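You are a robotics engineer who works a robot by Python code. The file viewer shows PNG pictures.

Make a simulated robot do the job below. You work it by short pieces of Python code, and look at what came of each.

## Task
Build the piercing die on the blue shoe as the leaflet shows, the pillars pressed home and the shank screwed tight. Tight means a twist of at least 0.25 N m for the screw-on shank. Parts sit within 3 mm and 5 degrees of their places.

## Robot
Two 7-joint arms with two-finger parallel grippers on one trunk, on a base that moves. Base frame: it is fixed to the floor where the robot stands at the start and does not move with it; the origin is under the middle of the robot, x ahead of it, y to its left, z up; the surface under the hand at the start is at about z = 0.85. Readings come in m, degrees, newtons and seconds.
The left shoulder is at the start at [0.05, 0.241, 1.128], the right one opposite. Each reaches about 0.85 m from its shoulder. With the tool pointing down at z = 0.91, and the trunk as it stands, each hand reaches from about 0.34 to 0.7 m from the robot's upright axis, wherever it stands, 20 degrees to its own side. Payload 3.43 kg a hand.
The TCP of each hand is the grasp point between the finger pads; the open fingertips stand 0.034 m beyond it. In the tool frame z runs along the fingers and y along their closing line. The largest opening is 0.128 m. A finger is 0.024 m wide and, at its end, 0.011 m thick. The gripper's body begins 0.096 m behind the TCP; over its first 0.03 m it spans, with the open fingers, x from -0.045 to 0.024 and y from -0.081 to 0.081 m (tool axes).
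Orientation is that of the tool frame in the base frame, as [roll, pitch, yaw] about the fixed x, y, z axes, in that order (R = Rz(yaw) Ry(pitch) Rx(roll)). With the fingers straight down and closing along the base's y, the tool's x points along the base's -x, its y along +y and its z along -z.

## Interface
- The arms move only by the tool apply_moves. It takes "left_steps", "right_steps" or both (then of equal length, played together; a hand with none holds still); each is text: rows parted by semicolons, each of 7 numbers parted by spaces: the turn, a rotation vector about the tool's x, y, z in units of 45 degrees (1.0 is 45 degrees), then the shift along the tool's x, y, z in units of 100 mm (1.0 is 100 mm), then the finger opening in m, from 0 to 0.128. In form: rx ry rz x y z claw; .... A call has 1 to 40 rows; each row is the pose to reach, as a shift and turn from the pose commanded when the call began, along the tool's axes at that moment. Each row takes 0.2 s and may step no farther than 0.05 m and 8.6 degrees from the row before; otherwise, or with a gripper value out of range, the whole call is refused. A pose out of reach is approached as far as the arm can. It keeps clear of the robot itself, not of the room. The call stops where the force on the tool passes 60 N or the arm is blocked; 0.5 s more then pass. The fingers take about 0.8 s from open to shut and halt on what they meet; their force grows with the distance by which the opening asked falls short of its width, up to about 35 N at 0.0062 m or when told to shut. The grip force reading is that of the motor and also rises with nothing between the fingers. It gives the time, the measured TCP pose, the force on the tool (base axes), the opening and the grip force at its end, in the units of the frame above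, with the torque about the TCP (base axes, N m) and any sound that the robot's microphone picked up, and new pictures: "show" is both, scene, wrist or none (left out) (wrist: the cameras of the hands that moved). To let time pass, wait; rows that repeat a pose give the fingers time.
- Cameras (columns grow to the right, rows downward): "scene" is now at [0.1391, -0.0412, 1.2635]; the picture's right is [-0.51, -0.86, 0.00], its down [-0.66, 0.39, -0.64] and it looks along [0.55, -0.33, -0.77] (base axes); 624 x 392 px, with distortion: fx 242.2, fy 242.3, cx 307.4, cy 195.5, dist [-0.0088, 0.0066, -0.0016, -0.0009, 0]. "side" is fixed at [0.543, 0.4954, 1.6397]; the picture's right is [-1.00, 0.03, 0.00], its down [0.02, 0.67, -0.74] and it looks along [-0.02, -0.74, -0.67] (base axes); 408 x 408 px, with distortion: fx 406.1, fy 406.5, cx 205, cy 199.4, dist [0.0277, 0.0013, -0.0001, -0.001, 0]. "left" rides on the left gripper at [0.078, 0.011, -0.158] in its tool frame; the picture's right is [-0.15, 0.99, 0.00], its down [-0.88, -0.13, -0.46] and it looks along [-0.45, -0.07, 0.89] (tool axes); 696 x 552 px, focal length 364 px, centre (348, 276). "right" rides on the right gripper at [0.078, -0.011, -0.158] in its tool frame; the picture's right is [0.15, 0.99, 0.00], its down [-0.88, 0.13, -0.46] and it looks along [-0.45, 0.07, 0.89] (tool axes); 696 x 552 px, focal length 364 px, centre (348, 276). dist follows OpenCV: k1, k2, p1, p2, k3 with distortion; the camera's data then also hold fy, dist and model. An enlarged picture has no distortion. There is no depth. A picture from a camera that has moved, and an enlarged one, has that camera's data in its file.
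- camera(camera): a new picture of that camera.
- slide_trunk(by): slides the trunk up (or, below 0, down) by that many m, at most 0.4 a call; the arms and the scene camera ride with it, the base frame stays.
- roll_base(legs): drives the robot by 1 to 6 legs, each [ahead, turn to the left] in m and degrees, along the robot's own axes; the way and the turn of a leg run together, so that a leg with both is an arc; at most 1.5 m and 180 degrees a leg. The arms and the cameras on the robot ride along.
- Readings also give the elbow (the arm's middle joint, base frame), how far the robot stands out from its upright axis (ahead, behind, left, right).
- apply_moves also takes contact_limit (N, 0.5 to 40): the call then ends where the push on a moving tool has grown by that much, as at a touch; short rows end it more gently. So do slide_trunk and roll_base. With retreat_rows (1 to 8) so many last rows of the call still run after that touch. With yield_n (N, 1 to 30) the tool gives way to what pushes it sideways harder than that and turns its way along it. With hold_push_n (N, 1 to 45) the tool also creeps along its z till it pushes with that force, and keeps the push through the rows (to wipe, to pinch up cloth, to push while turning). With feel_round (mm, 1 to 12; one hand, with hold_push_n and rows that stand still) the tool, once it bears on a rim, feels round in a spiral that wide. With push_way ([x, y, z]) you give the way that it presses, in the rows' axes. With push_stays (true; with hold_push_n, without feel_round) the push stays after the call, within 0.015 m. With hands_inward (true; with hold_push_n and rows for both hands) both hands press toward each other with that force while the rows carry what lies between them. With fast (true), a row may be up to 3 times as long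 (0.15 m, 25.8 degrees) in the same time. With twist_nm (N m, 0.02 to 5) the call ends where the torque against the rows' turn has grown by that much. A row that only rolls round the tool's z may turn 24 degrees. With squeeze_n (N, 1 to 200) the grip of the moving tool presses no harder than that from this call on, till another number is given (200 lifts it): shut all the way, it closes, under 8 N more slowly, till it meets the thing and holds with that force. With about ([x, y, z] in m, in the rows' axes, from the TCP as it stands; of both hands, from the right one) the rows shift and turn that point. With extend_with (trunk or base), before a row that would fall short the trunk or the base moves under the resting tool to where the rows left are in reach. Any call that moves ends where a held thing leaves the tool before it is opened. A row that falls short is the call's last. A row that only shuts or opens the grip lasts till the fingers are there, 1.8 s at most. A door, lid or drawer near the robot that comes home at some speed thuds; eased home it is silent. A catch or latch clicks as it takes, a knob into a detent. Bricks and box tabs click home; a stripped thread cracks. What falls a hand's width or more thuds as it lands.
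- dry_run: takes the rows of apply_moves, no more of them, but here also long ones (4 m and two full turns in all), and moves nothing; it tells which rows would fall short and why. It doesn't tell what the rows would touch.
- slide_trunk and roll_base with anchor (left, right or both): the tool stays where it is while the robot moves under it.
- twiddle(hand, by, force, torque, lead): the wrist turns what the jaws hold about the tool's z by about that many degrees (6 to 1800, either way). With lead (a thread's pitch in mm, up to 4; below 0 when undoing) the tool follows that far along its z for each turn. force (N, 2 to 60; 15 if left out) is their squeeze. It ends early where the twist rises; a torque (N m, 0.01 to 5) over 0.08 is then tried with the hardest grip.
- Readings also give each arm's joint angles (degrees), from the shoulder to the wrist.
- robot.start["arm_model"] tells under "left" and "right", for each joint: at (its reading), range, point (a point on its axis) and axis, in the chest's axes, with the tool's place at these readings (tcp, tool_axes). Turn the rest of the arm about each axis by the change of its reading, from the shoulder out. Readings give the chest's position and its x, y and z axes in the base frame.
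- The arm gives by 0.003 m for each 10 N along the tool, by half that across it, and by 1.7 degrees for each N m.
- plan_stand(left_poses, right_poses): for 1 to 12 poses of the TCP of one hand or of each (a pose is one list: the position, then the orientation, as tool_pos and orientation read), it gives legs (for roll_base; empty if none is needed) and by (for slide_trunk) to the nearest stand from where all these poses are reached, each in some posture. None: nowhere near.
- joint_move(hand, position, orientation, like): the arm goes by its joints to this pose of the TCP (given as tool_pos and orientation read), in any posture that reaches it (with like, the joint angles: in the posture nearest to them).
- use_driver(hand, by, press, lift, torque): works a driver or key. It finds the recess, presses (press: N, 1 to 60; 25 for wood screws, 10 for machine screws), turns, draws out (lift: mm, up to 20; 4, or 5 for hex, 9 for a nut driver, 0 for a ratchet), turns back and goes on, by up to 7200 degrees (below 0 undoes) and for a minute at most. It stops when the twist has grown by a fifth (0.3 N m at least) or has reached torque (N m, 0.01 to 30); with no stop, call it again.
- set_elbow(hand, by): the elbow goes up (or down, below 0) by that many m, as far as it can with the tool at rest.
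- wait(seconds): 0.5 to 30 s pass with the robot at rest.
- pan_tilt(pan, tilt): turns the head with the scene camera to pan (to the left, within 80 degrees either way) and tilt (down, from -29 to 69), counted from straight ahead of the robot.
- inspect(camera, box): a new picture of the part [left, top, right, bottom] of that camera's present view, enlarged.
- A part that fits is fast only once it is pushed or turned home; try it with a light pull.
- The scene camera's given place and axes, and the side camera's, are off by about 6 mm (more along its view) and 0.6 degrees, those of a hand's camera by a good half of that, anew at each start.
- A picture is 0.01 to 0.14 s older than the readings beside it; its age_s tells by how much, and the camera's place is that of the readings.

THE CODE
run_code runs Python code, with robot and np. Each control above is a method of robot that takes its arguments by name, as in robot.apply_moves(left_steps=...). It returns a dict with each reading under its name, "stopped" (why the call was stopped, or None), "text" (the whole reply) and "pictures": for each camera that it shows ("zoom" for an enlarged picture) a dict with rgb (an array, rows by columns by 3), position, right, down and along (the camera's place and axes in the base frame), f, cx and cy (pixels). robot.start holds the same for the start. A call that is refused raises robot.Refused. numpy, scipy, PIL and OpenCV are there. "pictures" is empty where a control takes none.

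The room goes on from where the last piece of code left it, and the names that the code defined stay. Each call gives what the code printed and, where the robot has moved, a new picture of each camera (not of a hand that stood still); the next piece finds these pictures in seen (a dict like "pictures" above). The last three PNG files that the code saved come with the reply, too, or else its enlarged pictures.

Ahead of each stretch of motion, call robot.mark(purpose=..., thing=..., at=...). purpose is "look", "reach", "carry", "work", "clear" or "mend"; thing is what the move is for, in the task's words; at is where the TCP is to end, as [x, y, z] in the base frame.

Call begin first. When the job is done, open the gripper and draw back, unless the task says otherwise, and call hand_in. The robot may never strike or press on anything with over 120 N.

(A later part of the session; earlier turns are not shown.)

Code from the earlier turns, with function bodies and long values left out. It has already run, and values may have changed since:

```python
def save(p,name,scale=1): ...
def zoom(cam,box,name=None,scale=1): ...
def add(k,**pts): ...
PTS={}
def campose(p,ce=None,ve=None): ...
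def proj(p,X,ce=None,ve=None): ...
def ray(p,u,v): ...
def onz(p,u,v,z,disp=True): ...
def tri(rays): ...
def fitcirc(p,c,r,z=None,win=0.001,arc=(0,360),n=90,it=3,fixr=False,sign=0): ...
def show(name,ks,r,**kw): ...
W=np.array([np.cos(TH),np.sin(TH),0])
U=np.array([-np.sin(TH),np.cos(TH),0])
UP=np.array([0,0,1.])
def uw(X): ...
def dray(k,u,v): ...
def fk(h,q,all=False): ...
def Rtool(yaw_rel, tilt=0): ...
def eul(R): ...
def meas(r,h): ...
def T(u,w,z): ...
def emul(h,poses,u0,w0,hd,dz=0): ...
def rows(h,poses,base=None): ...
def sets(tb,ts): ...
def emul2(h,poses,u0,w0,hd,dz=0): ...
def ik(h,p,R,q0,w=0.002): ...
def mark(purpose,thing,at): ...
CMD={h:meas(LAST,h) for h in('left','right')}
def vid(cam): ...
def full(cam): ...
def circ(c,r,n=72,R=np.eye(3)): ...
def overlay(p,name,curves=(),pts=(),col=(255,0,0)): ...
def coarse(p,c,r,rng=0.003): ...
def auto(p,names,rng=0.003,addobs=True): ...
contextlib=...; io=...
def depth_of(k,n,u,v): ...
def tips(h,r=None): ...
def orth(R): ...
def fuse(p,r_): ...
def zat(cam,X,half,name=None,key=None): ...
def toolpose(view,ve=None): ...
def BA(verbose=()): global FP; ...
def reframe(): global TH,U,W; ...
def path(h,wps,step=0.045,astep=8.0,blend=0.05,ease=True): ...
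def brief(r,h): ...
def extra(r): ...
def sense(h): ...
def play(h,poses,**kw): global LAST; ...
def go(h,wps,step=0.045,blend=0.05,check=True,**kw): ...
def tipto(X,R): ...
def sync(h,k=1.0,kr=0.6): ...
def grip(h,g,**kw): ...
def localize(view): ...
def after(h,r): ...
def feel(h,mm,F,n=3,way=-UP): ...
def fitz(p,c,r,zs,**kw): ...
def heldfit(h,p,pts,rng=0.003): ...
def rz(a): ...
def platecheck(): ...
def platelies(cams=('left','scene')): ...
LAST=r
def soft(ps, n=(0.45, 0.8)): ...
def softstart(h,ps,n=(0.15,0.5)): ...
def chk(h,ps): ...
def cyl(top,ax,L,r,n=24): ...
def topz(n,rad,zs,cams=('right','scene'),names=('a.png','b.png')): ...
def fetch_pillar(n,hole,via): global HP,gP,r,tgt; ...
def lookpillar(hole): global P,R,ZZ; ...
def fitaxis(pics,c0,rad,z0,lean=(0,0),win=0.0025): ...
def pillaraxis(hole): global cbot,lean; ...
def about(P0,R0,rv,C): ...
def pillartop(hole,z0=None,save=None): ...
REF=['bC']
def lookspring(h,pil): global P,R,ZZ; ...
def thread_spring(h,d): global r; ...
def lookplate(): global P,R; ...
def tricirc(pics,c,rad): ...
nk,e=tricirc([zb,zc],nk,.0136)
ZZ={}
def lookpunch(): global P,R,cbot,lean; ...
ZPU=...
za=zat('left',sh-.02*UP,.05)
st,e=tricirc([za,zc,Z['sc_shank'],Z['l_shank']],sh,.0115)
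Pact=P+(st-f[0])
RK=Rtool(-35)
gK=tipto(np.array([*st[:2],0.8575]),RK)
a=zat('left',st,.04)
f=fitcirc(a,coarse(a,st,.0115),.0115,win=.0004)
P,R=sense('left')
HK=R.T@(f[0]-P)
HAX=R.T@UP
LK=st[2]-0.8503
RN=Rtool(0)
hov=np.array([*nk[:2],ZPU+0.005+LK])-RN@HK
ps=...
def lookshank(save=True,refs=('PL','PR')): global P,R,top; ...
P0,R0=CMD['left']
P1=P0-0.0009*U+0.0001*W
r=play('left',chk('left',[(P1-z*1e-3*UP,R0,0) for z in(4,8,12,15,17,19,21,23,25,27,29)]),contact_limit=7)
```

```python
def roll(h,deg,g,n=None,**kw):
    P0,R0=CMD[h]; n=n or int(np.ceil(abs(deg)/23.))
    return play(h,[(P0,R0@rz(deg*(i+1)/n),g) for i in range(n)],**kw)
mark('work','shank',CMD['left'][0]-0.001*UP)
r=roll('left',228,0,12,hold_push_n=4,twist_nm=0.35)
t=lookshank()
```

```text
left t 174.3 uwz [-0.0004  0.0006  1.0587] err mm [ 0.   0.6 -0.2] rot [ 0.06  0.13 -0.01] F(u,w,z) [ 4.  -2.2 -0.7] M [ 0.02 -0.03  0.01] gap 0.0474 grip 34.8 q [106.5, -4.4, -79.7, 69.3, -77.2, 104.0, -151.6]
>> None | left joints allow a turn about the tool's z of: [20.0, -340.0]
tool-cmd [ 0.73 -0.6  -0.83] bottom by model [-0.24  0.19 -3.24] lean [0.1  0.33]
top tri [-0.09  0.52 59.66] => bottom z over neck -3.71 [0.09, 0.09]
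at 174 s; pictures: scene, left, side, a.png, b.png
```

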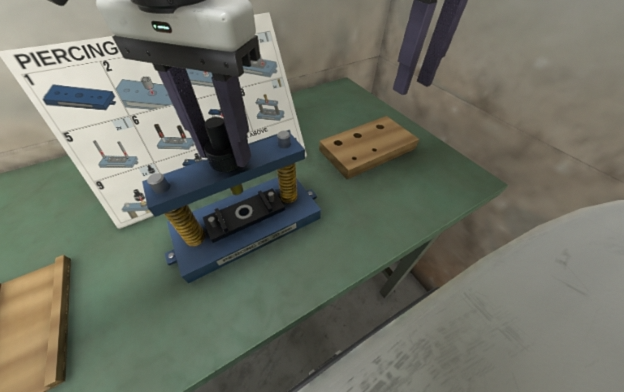

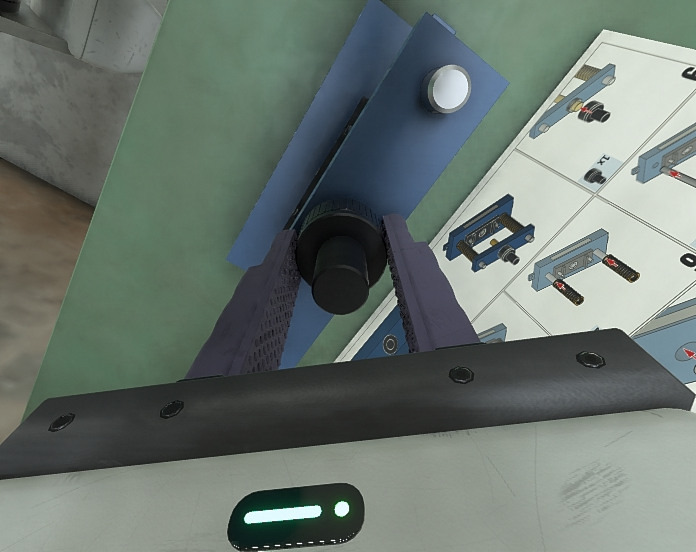

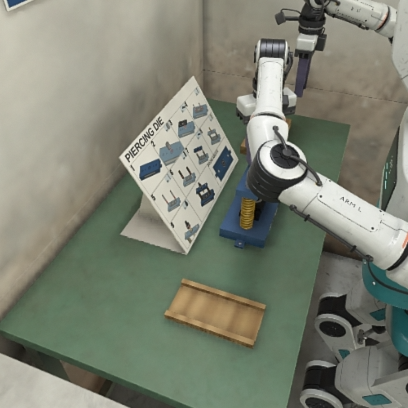

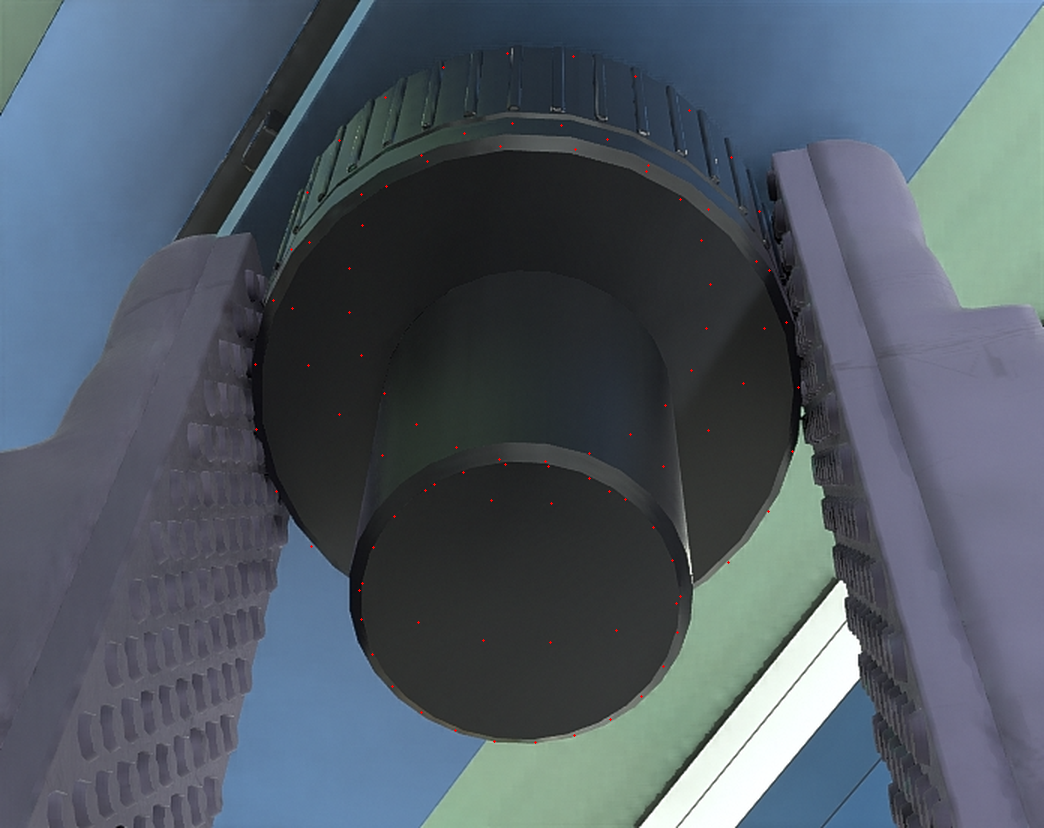

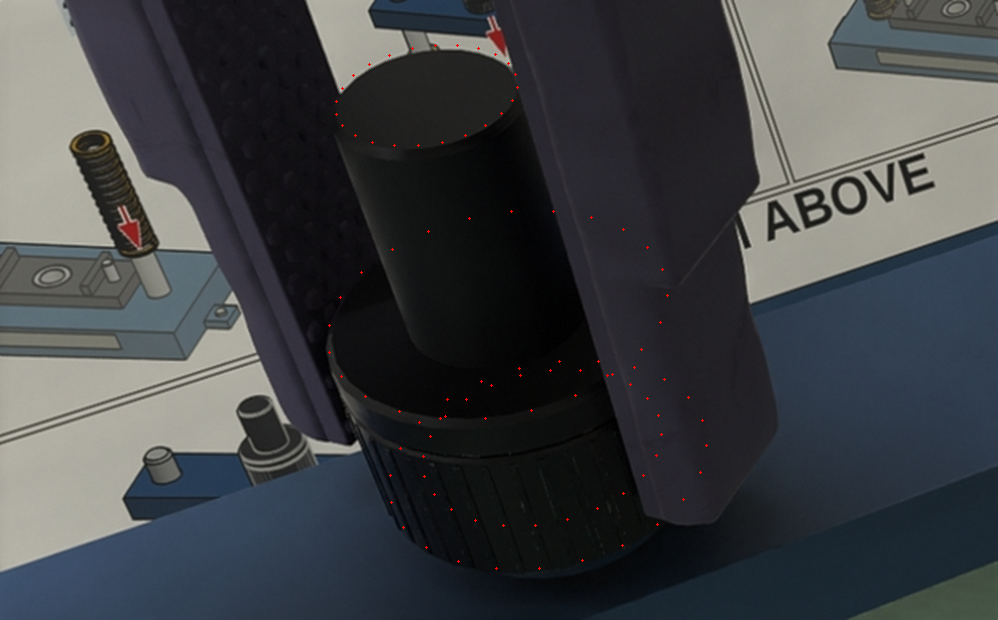

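```python
def stroke(back=299,fwd=299,fix=np.zeros(3)):
    global r
    h='left'; P0,R0=CMD[h]; P1=P0+fix; n=int(np.ceil(back/23.))
    mark('work','shank',sense(h)[0]-0.0012*UP)
    ps=[(P0,R0,0.058)]+([(P1,R0@rz(-6),0.058)] if np.any(fix) else [])+[(P1,R0@rz(-back*(i+1)/n),0.058) for i in range(n)]
    r=play(h,ps+[(P1,ps[-1][1],0)],squeeze_n=14)
    if r['stopped']: return False
    r=roll(h,fwd,0,hold_push_n=3,twist_nm=0.14)
    return not r['stopped']
ok=stroke(fix=0.0004*U-0.0003*W)
t=lookshank()
```

```text
left t 180.1 uwz [-0.0012 -0.0002  1.0567] err mm [-1.  -0.2 -2.2] rot [-0.08  0.21  0.19] F(u,w,z) [-0.3 -1.9  0.3] M [-0.07 -0.07  0.05] gap 0.0474 grip 13.4 q [126.5, -5.7, -108.4, 69.6, -48.1, 85.1, 138.2]
>> None | left joints allow a turn about the tool's z of: [320.0, -40.0]
left t 183.6 uwz [-0.0017  0.0006  1.055 ] err mm [-0.4 -1.  -3.9] rot [ 0.13 -0.06 -0.11] F(u,w,z) [ 0.4 -2.   2.1] M [ 0.09 -0.   -0.01] gap 0.0474 grip 13.5 q [104.9, -4.6, -78.1, 69.7, -79.3, 104.9, -151.2]
>> None | left joints allow a turn about the tool's z of: [20.0, -340.0]
tool-cmd [-0.25 -0.4  -3.94] bottom by model [-0.75  0.2  -6.35] lean [0.   0.17]
top tri [ 0.08 -0.44 58.27] => bottom z over neck -5.10 [0.03, 0.03]
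at 184 s; pictures: scene, side, a.png, b.png
```

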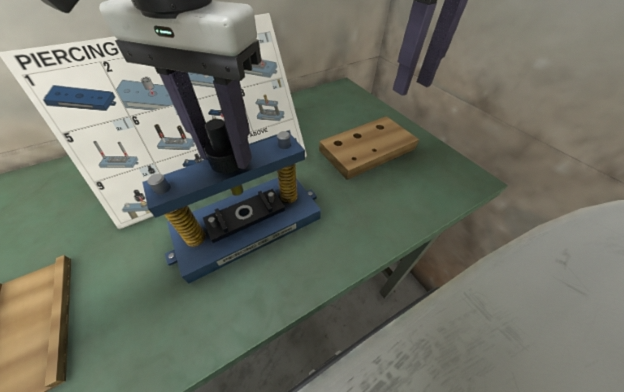

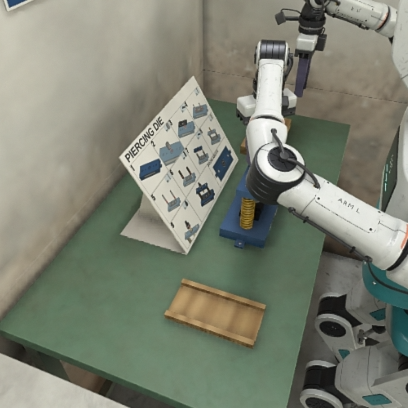

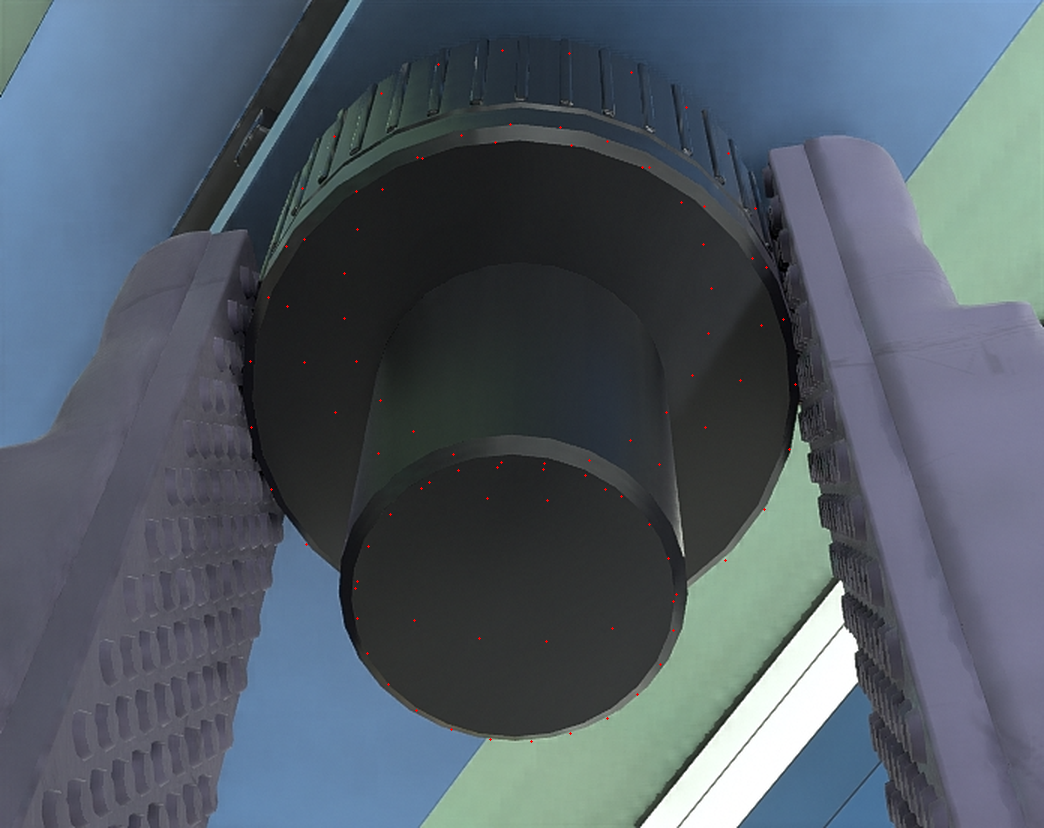

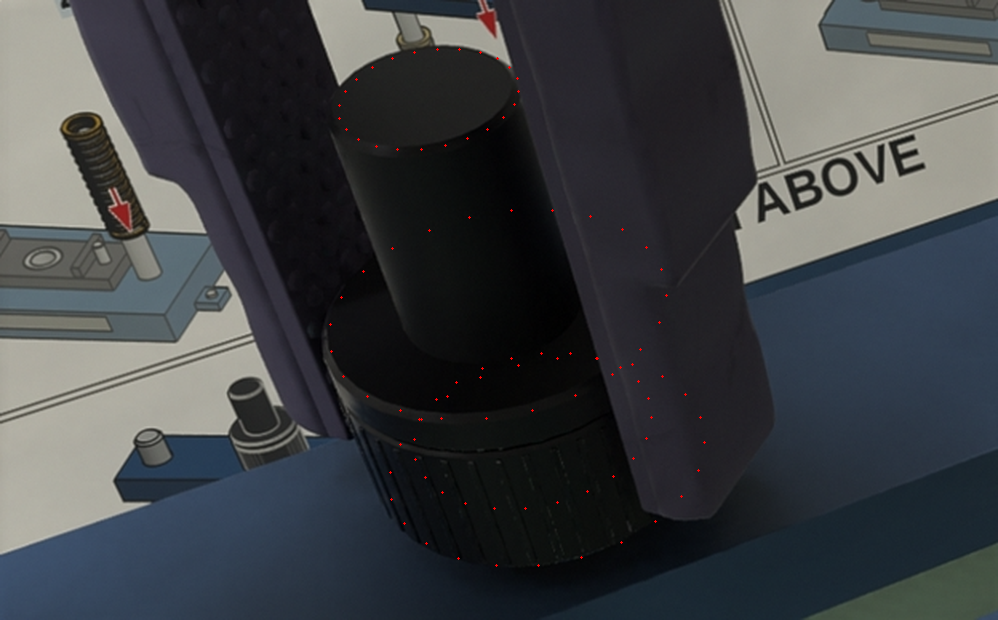

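```python
for i in range(6):
    zprev=t[2]; P,R=sense('left'); up=np.clip((t[2]-0.0229)-P[2],-0.002,0.002)+0.0015
    ok=stroke(fix=up*UP)
    t=lookshank()
    if not ok or zprev-t[2]<0.0006: break
```

```text
left t 188.6 uwz [0.0001 0.0014 1.0565] err mm [ 1.   0.4 -5.2] rot [ 0.13  0.29 -0.21] F(u,w,z) [ 1.5 -1.9  0.5] M [0.03 0.01 0.  ] gap 0.0476 grip 13.7 q [128.6, -6.5, -111.2, 69.3, -44.8, 83.9, 136.2]
>> None | left joints allow a turn about the tool's z of: [320.0, -40.0]
left t 192.1 uwz [-0.001   0.0018  1.0559] err mm [ 1.  -0.8 -5.8] rot [0.03 0.22 0.29] F(u,w,z) [ 2.3 -1.6  1.5] M [-0.02 -0.03  0.02] gap 0.0476 grip 14.2 q [105.6, -4.5, -78.8, 69.4, -78.3, 104.6, -151.2]
>> None | left joints allow a turn about the tool's z of: [20.0, -340.0]
tool-cmd [ 0.03 -0.12 -6.26] bottom by model [-0.57  0.33 -5.88] lean [0.14 0.39]
top tri [-0.08  0.11 57.03] => bottom z over neck -6.34 [0.1, 0.1]
left t 196.8 uwz [-0.0006  0.0004  1.0561] err mm [-0.2  0.1 -6.7] rot [-0.08  0.21 -0.21] F(u,w,z) [ 1.9 -2.7 -0.7] M [-0.01 -0.01  0.03] gap 0.0477 grip 14.2 q [130.0, -7.0, -113.3, 69.7, -42.6, 82.4, 135.3]
>> None | left joints allow a turn about the tool's z of: [320.0, -40.0]
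left t 200.2 uwz [-0.0021 -0.0001  1.0539] err mm [-1.2 -1.1 -8.9] rot [-0.09 -0.03 -0.01] F(u,w,z) [-0.3 -0.3  2.7] M [-0.    0.02  0.05] gap 0.0477 grip 13.5 q [105.9, -4.2, -79.4, 69.9, -78.0, 103.8, -151.2]
>> None | left joints allow a turn about the tool's z of: [20.0, -340.0]
tool-cmd [-0.6  -0.08 -8.85] bottom by model [-1.21  0.59 -7.41] lean [0.15 0.07]
top tri [-0.04 -0.5  55.9 ] => bottom z over neck -7.47 [0.06, 0.06]
left t 205.2 uwz [-0.0017  0.0009  1.0543] err mm [-0.1 -1.1 -9.9] rot [ 0.06  0.22 -0.01] F(u,w,z) [ 1.6 -3.2  0.1] M [-0.03  0.   -0.03] gap 0.0474 grip 13.8 q [130.8, -7.6, -114.9, 69.6, -40.9, 81.6, 134.6]
>> None | left joints allow a turn about the tool's z of: [320.0, -40.0]
left t 208.7 uwz [-0.0011  0.0007  1.0536] err mm [ -0.1  -0.5 -10.6] rot [-0.03  0.09 -0.01] F(u,w,z) [ 2.5 -1.9  1.5] M [ 0.02 -0.02  0.04] gap 0.0474 grip 13.6 q [106.1, -4.3, -80.1, 69.6, -77.5, 103.4, -151.5]
>> None | left joints allow a turn about the tool's z of: [20.0, -340.0]
tool-cmd [ -0.78   0.45 -11.4 ] bottom by model [-1.4   1.   -8.48] lean [0.18 0.25]
top tri [-0.18  0.13 54.48] => bottom z over neck -8.90 [0.13, 0.13]
left t 213.5 uwz [-0.0013  0.0002  1.0525] err mm [ -0.6  -0.5 -12.8] rot [0.07 0.07 0.09] F(u,w,z) [ 1.9 -2.5  0.1] M [-0.04 -0.01  0.01] gap 0.0474 grip 13.4 q [126.5, -6.0, -108.9, 69.8, -48.0, 84.6, 138.3]
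>> None | left joints allow a turn about the tool's z of: [320.0, -40.0]
left t 214.6 uwz [-0.0016 -0.0002  1.052 ] err mm [ -1.1  -0.6 -13.3] rot [  0.09   0.45 -88.91] F(u,w,z) [ 1.1 -2.3 -0.5] M [-0.01 -0.04 -0.05] gap 0.0479 grip 14.6 q [123.2, -5.1, -104.3, 69.7, -52.9, 87.4, 112.4]
>> stopped in row 3 (left hand): the torque grew by the amount asked; the commanded pose is now the measured one | left joints allow a turn about the tool's z of: [290.0, -70.0] | stopped in row 3 (left hand): the torque grew by the amount asked; the commanded pose is now the measured one
tool-cmd [ -1.36  -1.44 -13.73] bottom by model [-1.49 -1.26 -9.7 ] lean [-0.32  0.51]
top tri [-0.19  0.83 54.31] => bottom z over neck -9.06 [0.03, 0.03]
at 215 s; pictures: scene, left, side, a.png, b.png
```

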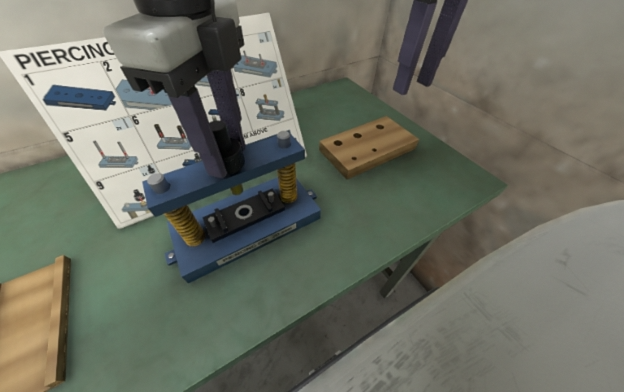

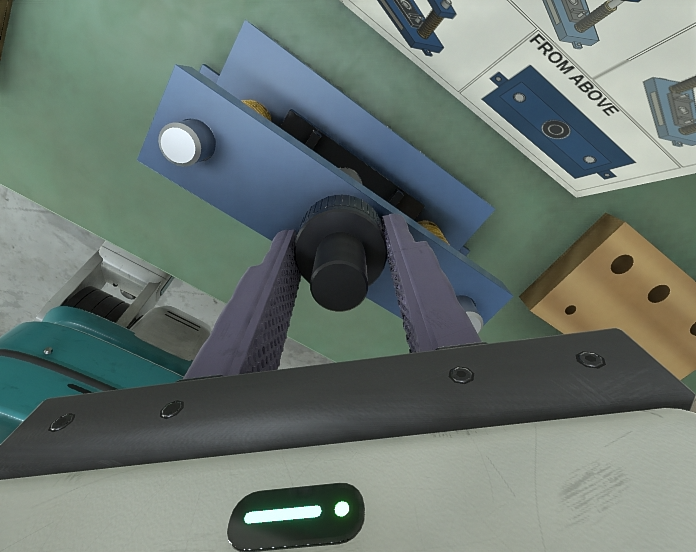

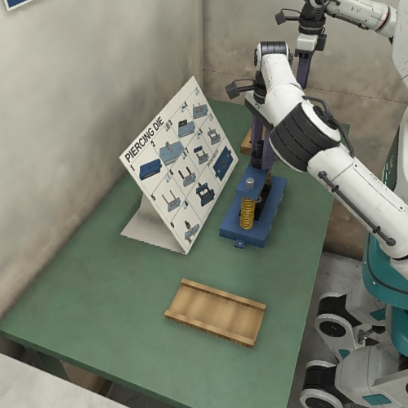

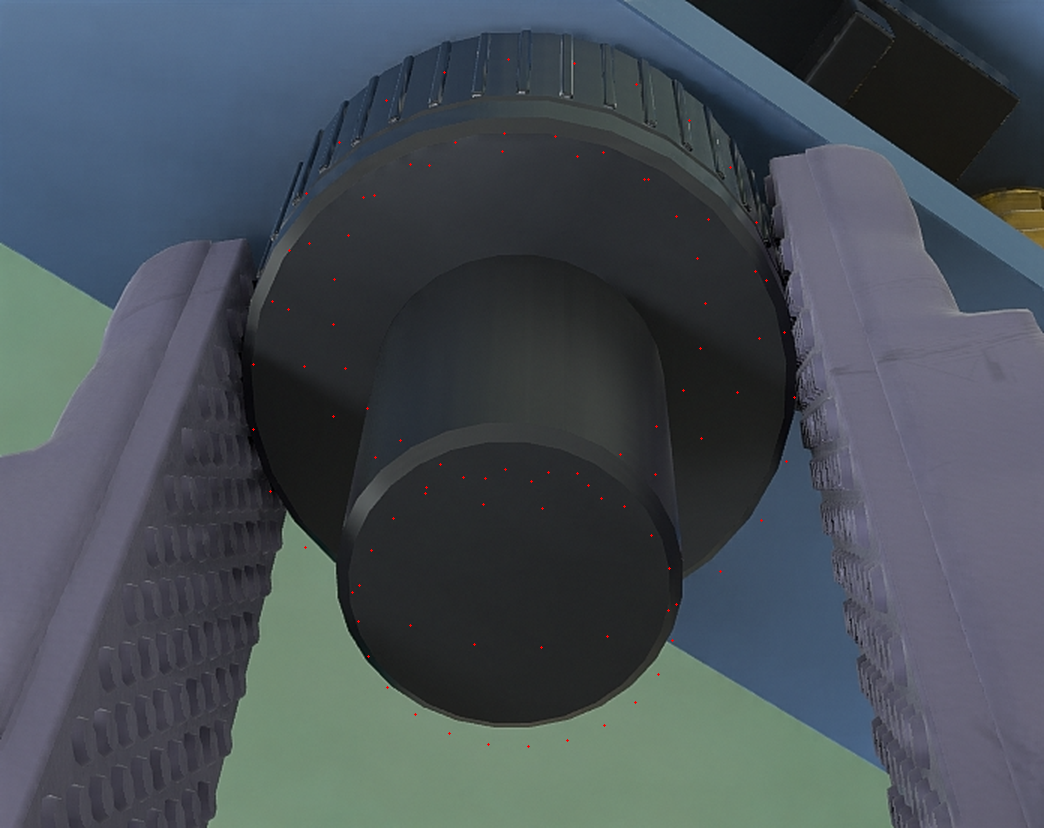

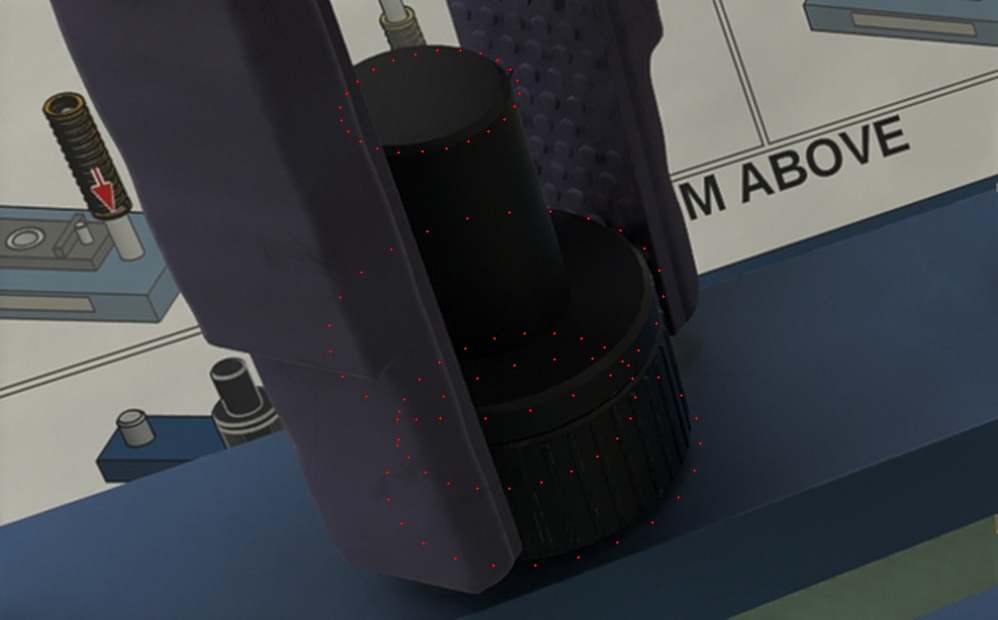

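```python
CMD['left']=sense('left'); P0,R0=CMD['left']; y0=LAST['left_orientation'][2]
mark('work','shank',P0)
k0=zoom('left',[290,185,400,272],'a.png',1.5)
r=play('left',[(P0,R0,0)],squeeze_n=200)
r=roll('left',45,0,18,twist_nm=0.45); print('turned',y0-r['left_orientation'][2])
k1=zoom('left',[290,185,400,272],'b.png',1.5)
t=lookshank(save=False)
```

```text
left t 215.2 uwz [-0.0015 -0.0002  1.052 ] err mm [0.8 0.1 0.4] rot [ 0.02 -0.07 -0.05] F(u,w,z) [ 1.8 -2.6 -1. ] M [-0.03 -0.04 -0.04] gap 0.0478 grip 34.6 q [123.2, -5.1, -104.3, 69.7, -52.9, 87.4, 112.4]
>> None | left_mean force: [-1.72, 2.36, -0.1] | right_mean force: [0.0, -0.01, 0.03] | left joints allow a turn about the tool's z of: [290.0, -70.0]
left t 217.6 uwz [-0.0024 -0.001   1.0519] err mm [-0.3 -0.4  0.3] rot [-0.14 -0.5  33.95] F(u,w,z) [ 0.6 -0.5 -0.8] M [-0.09  0.03 -0.14] gap 0.0476 grip 34.5 q [122.2, -4.7, -102.6, 70.2, -54.7, 88.1, 102.4]
>> stopped in row 6 (left hand): the torque grew by the amount asked; the commanded pose is now the measured one | left joints allow a turn about the tool's z of: [280.0, -80.0] | stopped in row 6 (left hand): the torque grew by the amount asked; the commanded pose is now the measured one
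turned 11.0
tool-cmd [-0.   -0.94  0.18] bottom by model [-1.44 -1.94 -9.52] lean [-0.36  0.14]
top tri [-0.3   0.03 54.42] => bottom z over neck -8.96 [0.23, 0.23]
at 218 s; pictures: scene, left, side, a.png, b.png
```

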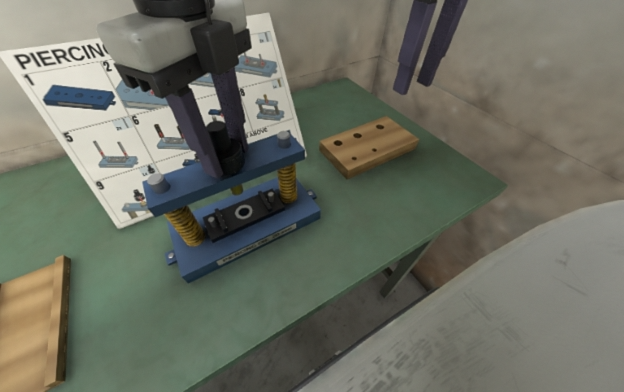

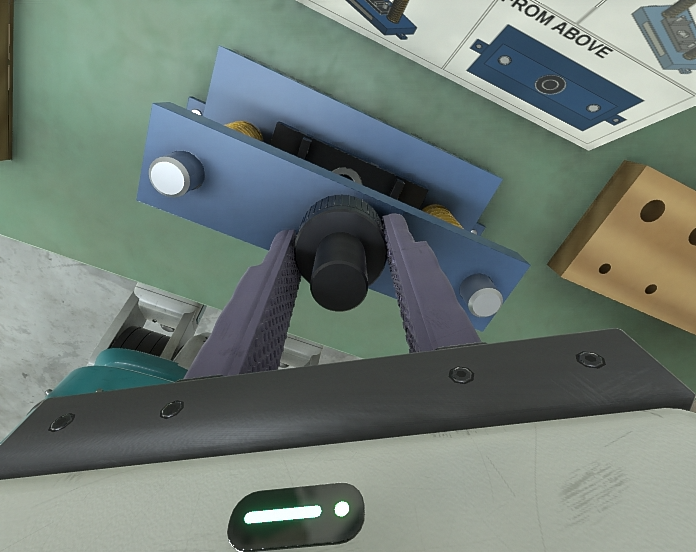

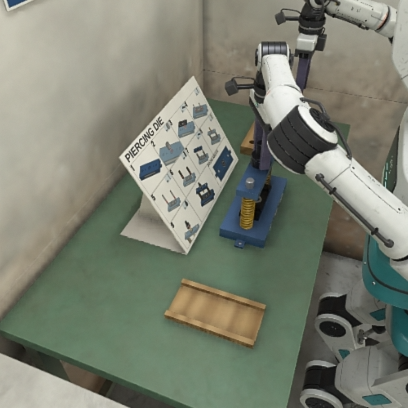

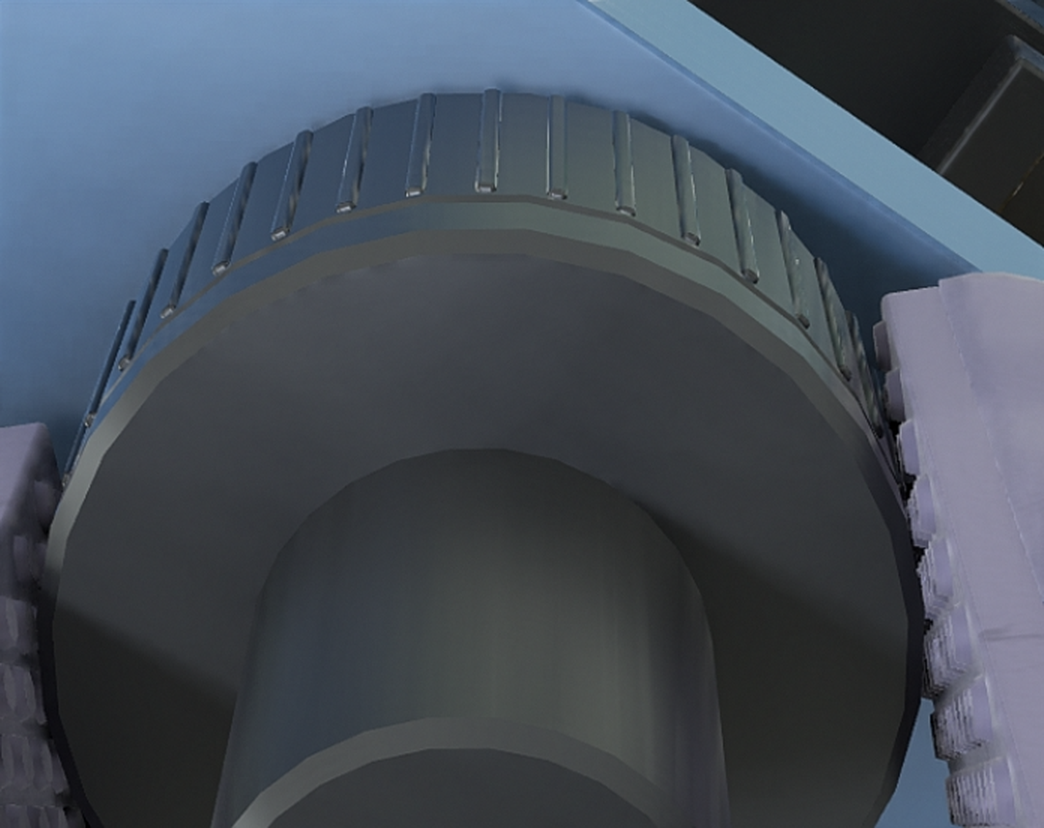

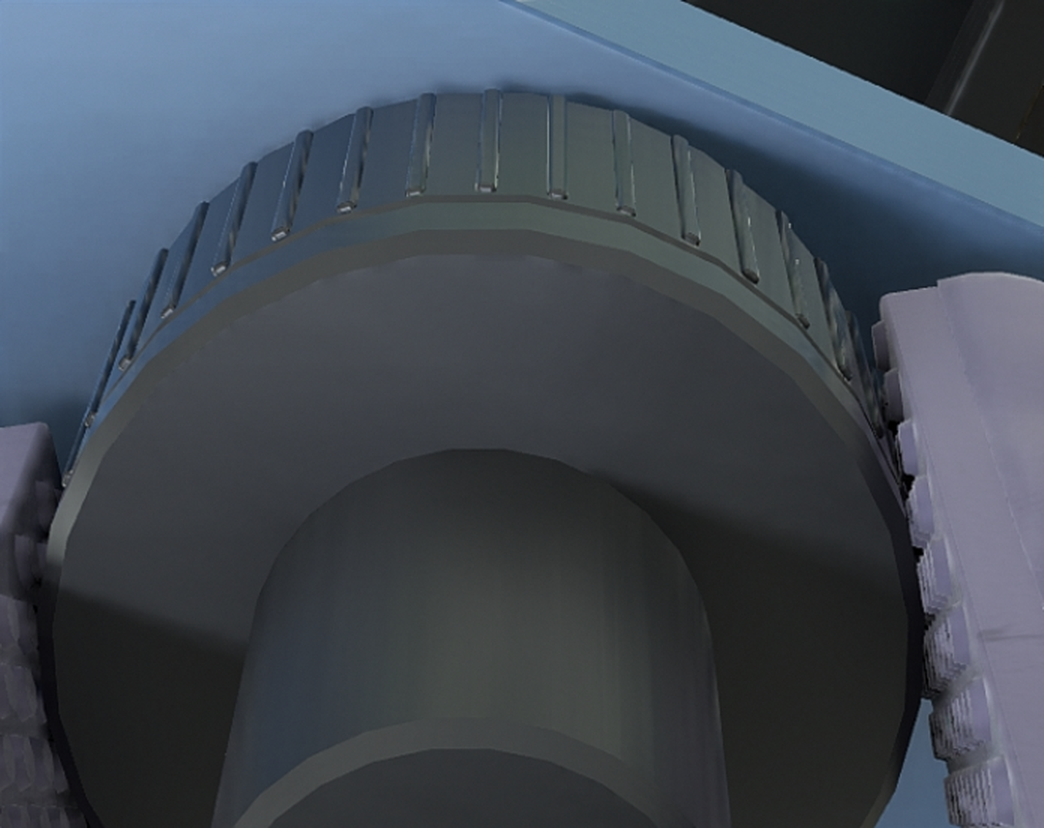

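```python
CMD['left']=sense('left'); P0,R0=CMD['left']; y0=LAST['left_orientation'][2]
r=play('left',[(P0,R0@rz(0.7),0),(P0,R0@rz(1.3),0)]); print('turned',y0-r['left_orientation'][2],r['left_moment'])
```

```text
left t 218.2 uwz [-0.0024 -0.001   1.0519] err mm [ 0.6 -0.7  0.1] rot [-0.09 -0.06  1.26] F(u,w,z) [-0.3 -1.4 -0.4] M [ 0.03 -0.03  0.41] gap 0.0476 grip 34.2 q [122.2, -4.6, -102.6, 70.3, -54.8, 88.1, 102.3]
>> None | left joints allow a turn about the tool's z of: [280.0, -80.0]
turned 0.09999999999999964 [-0.02, 0.04, 0.41]
at 218 s; pictures: scene, side
```

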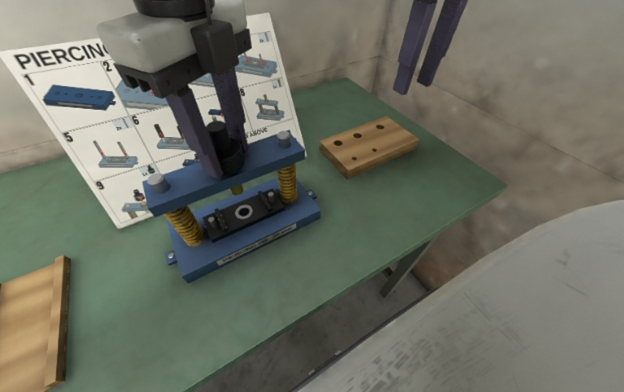

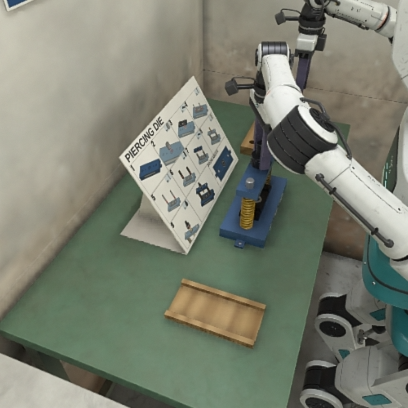

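```python
end=T(.40,.03,1.11); mark('clear','shank',end)
r=grip('left',0.075); assert r['left_finger_gap']>0.06
c,R0=CMD['left']
r=go('left',[(c+0.095*UP,R0,0.075),(T(.15,.0,c[2]+0.095),R0,0.075),(end,R0,0.075)],blend=0.03)
b=zat('scene',PTS['hC'],.11); auto(b,REF); b2=zat('scene',nk,.13); auto(b2,['PL','PR']); localize(b['view'])
z0=PTS['hC'][2]
for name,c,rad in [('shank',nk+0.0544*UP,.0115),('pillar L',PTS['PL'],.008),('pillar R',PTS['PR'],.008),('dowel R',PTS['hDR']+.0304*UP,.0039),('dowel L',PTS['hDL']+.0304*UP,.0039)]:
    p=zat('scene',c,.04); f=fitcirc(p,coarse(p,c,rad),rad,win=.0005); print(name,((uw(f[0])-[0,0,z0])*1e3).round(1),round(f[1]*2e3,1))
zat('scene',PTS['hC']+0.1*UP,.22,'a.png');zat('side',PTS['hC']+0.09*UP,.16,'b.png');zat('scene',nk+0.01*UP,.08,'c.png')
```

```text
left t 218.9 uwz [-0.0025 -0.0011  1.0519] err mm [ 0.5 -0.7  0.1] rot [-0.09 -0.06  0.26] F(u,w,z) [ 0.5 -0.  -0.2] M [-0.02 -0.   -0.01] gap 0.0748 grip 0.0 q [122.1, -4.6, -102.5, 70.3, -54.9, 88.2, 101.4]
>> None | left_mean force: [-0.18, 0.36, -0.05] | right_mean force: [0.08, 0.13, -0.15] | left joints allow a turn about the tool's z of: [280.0, -80.0]
left t 222.1 uwz [0.402  0.0298 1.1082] err mm [ 0.6  1.9 -1.8] rot [-0.03  0.25  0.16] F(u,w,z) [0.8 0.3 0.4] M [-0.02  0.01 -0.02] gap 0.0748 grip 0.0 q [129.1, 51.1, -106.6, 86.1, -66.7, 106.3, 65.3]
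>> None | left joints allow a turn about the tool's z of: [240.0, -110.0]
scene222.1 bC d(u,w) mm [0.07 0.1 ] D 20.26 e 0.05 
scene222.1 PL d(u,w) mm [0.23 0.31] D 15.95 e 0.03 
scene222.1 PR d(u,w) mm [ 0.03 -0.11] D 15.99 e 0.07 
shank [ -0.4  -0.3 195.9] 22.9
pillar L [ 92.    0.  150.2] 15.9
pillar R [-91.9  -0.2 150.5] 15.9
dowel R [-56.   -0.1  30.4] 8.3
dowel L [55.9 -0.2 30.4] 8.3
at 222 s; pictures: scene, left, side, a.png, b.png, c.png
```

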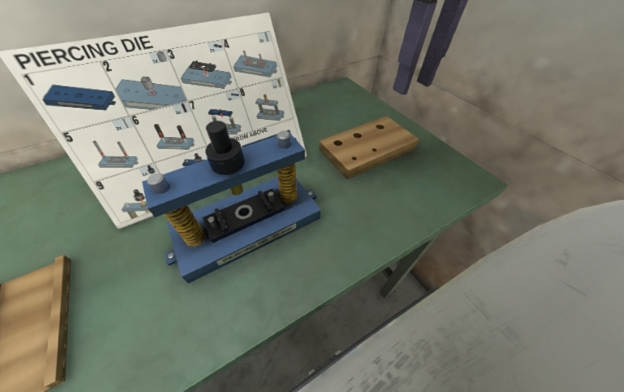

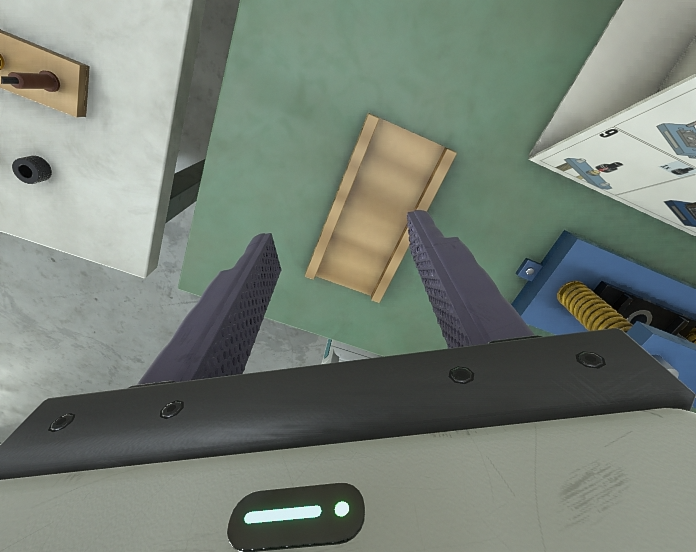

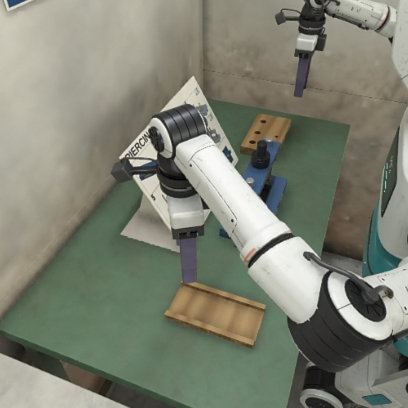

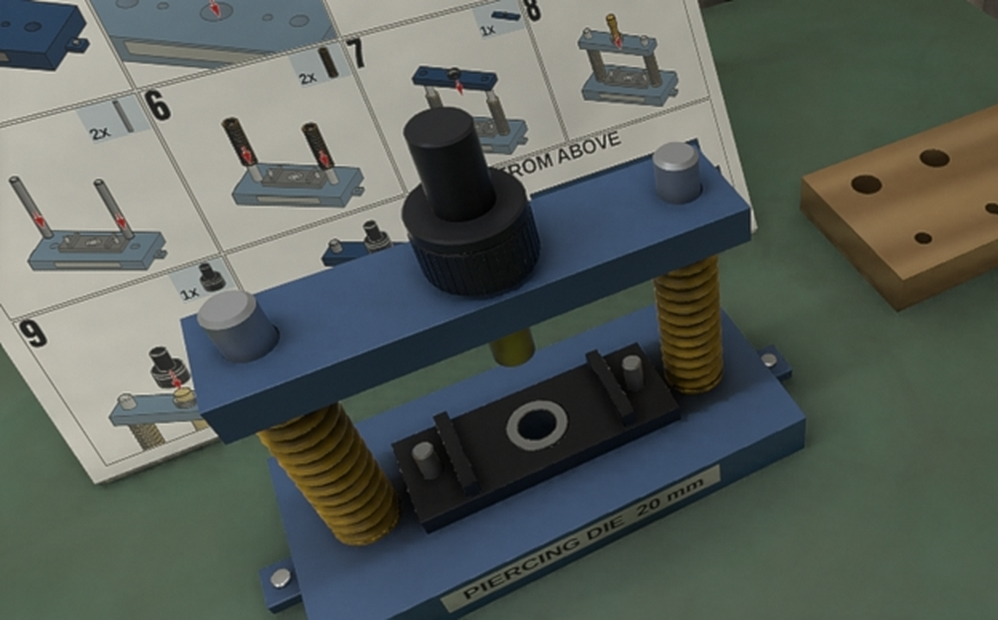

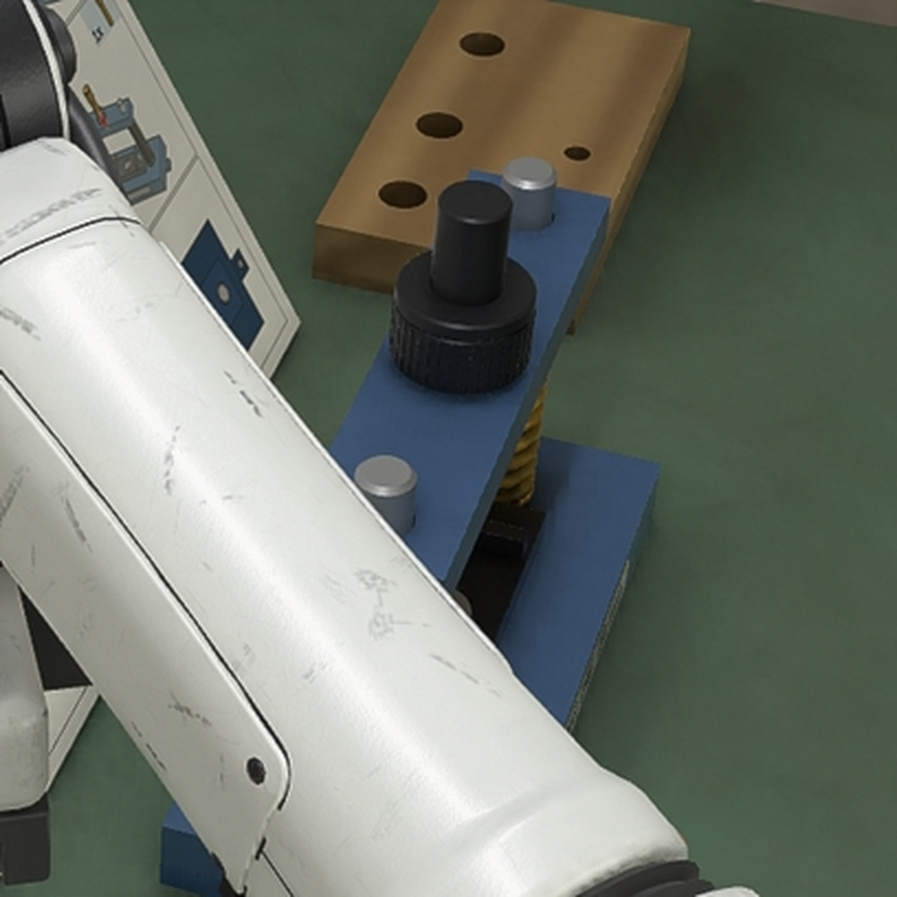

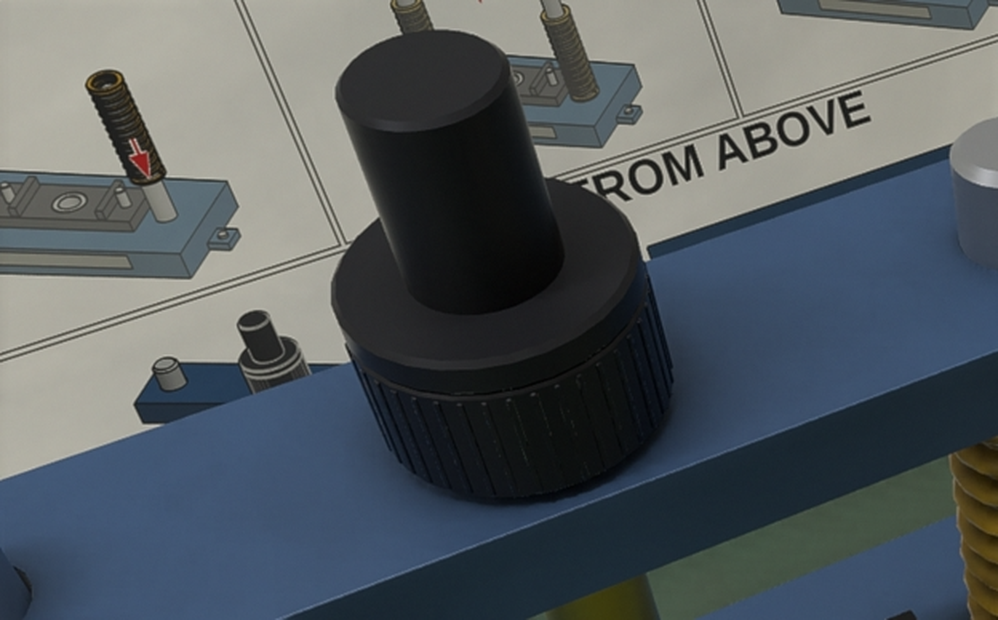

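```python
a_,b_=129.7,59.6; ta,tb=113.5,26.7; zt=129.9
C=[((a_,-b_,0),(207,471)),((-a_,-b_,0),(708,456)),((-a_,b_,0),(800,314)),((a_,-b_,-29.2),(231,519)),((-a_,-b_,-29.2),(727,501)),((-a_,b_,-29.2),(818,360)),
((ta,-tb,zt),(163,215)),((-ta,-tb,zt),(615,214)),((-ta,tb,zt),(659,148)),((ta,-tb,zt-19.5),(179,248)),((-ta,-tb,zt-19.5),(628,248)),((-ta,tb,zt-19.5),(672,181)),((92,0,150.3),(217,148)),((-92,0,150.3),(583,151))]
A=[];B=[]
for X,(u,v) in C:
    X=np.array(X)/100;A+=[[*X,1,0,0,0,0,*(-u*X)],[0,0,0,0,*X,1,*(-v*X)]];B+=[u,v]
M=np.append(np.linalg.lstsq(np.array(A),np.array(B),rcond=None)[0],1).reshape(3,4)
pj=lambda X:(lambda q:q[:2]/q[2])(M@[*(np.array(X)/100),1])
print('fit px',max(np.linalg.norm(pj(X)-uv) for X,uv in C))
for n,u0,uv,mine in[('shank top',0,(367,70),195.9),('dowel L',56,(383,346),30.4),('dowel R',-56,(597,342),30.4),('button',0,(503,371),12.0)]:
    zs=np.arange(0,220,.1); e=[np.linalg.norm(pj((u0,0,z))-uv) for z in zs]; print(n,'leaflet %.1f built %.1f'%(zs[np.argmin(e)],mine))
```

```text
fit px 2.278310510690909
shank top leaflet 196.8 built 195.9
dowel L leaflet 29.6 built 30.4
dowel R leaflet 30.1 built 30.4
button leaflet 12.9 built 12.0
at 222 s; pictures: none, as the robot has not moved
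```

Request:
hand_in()

```text
Handed in.
```

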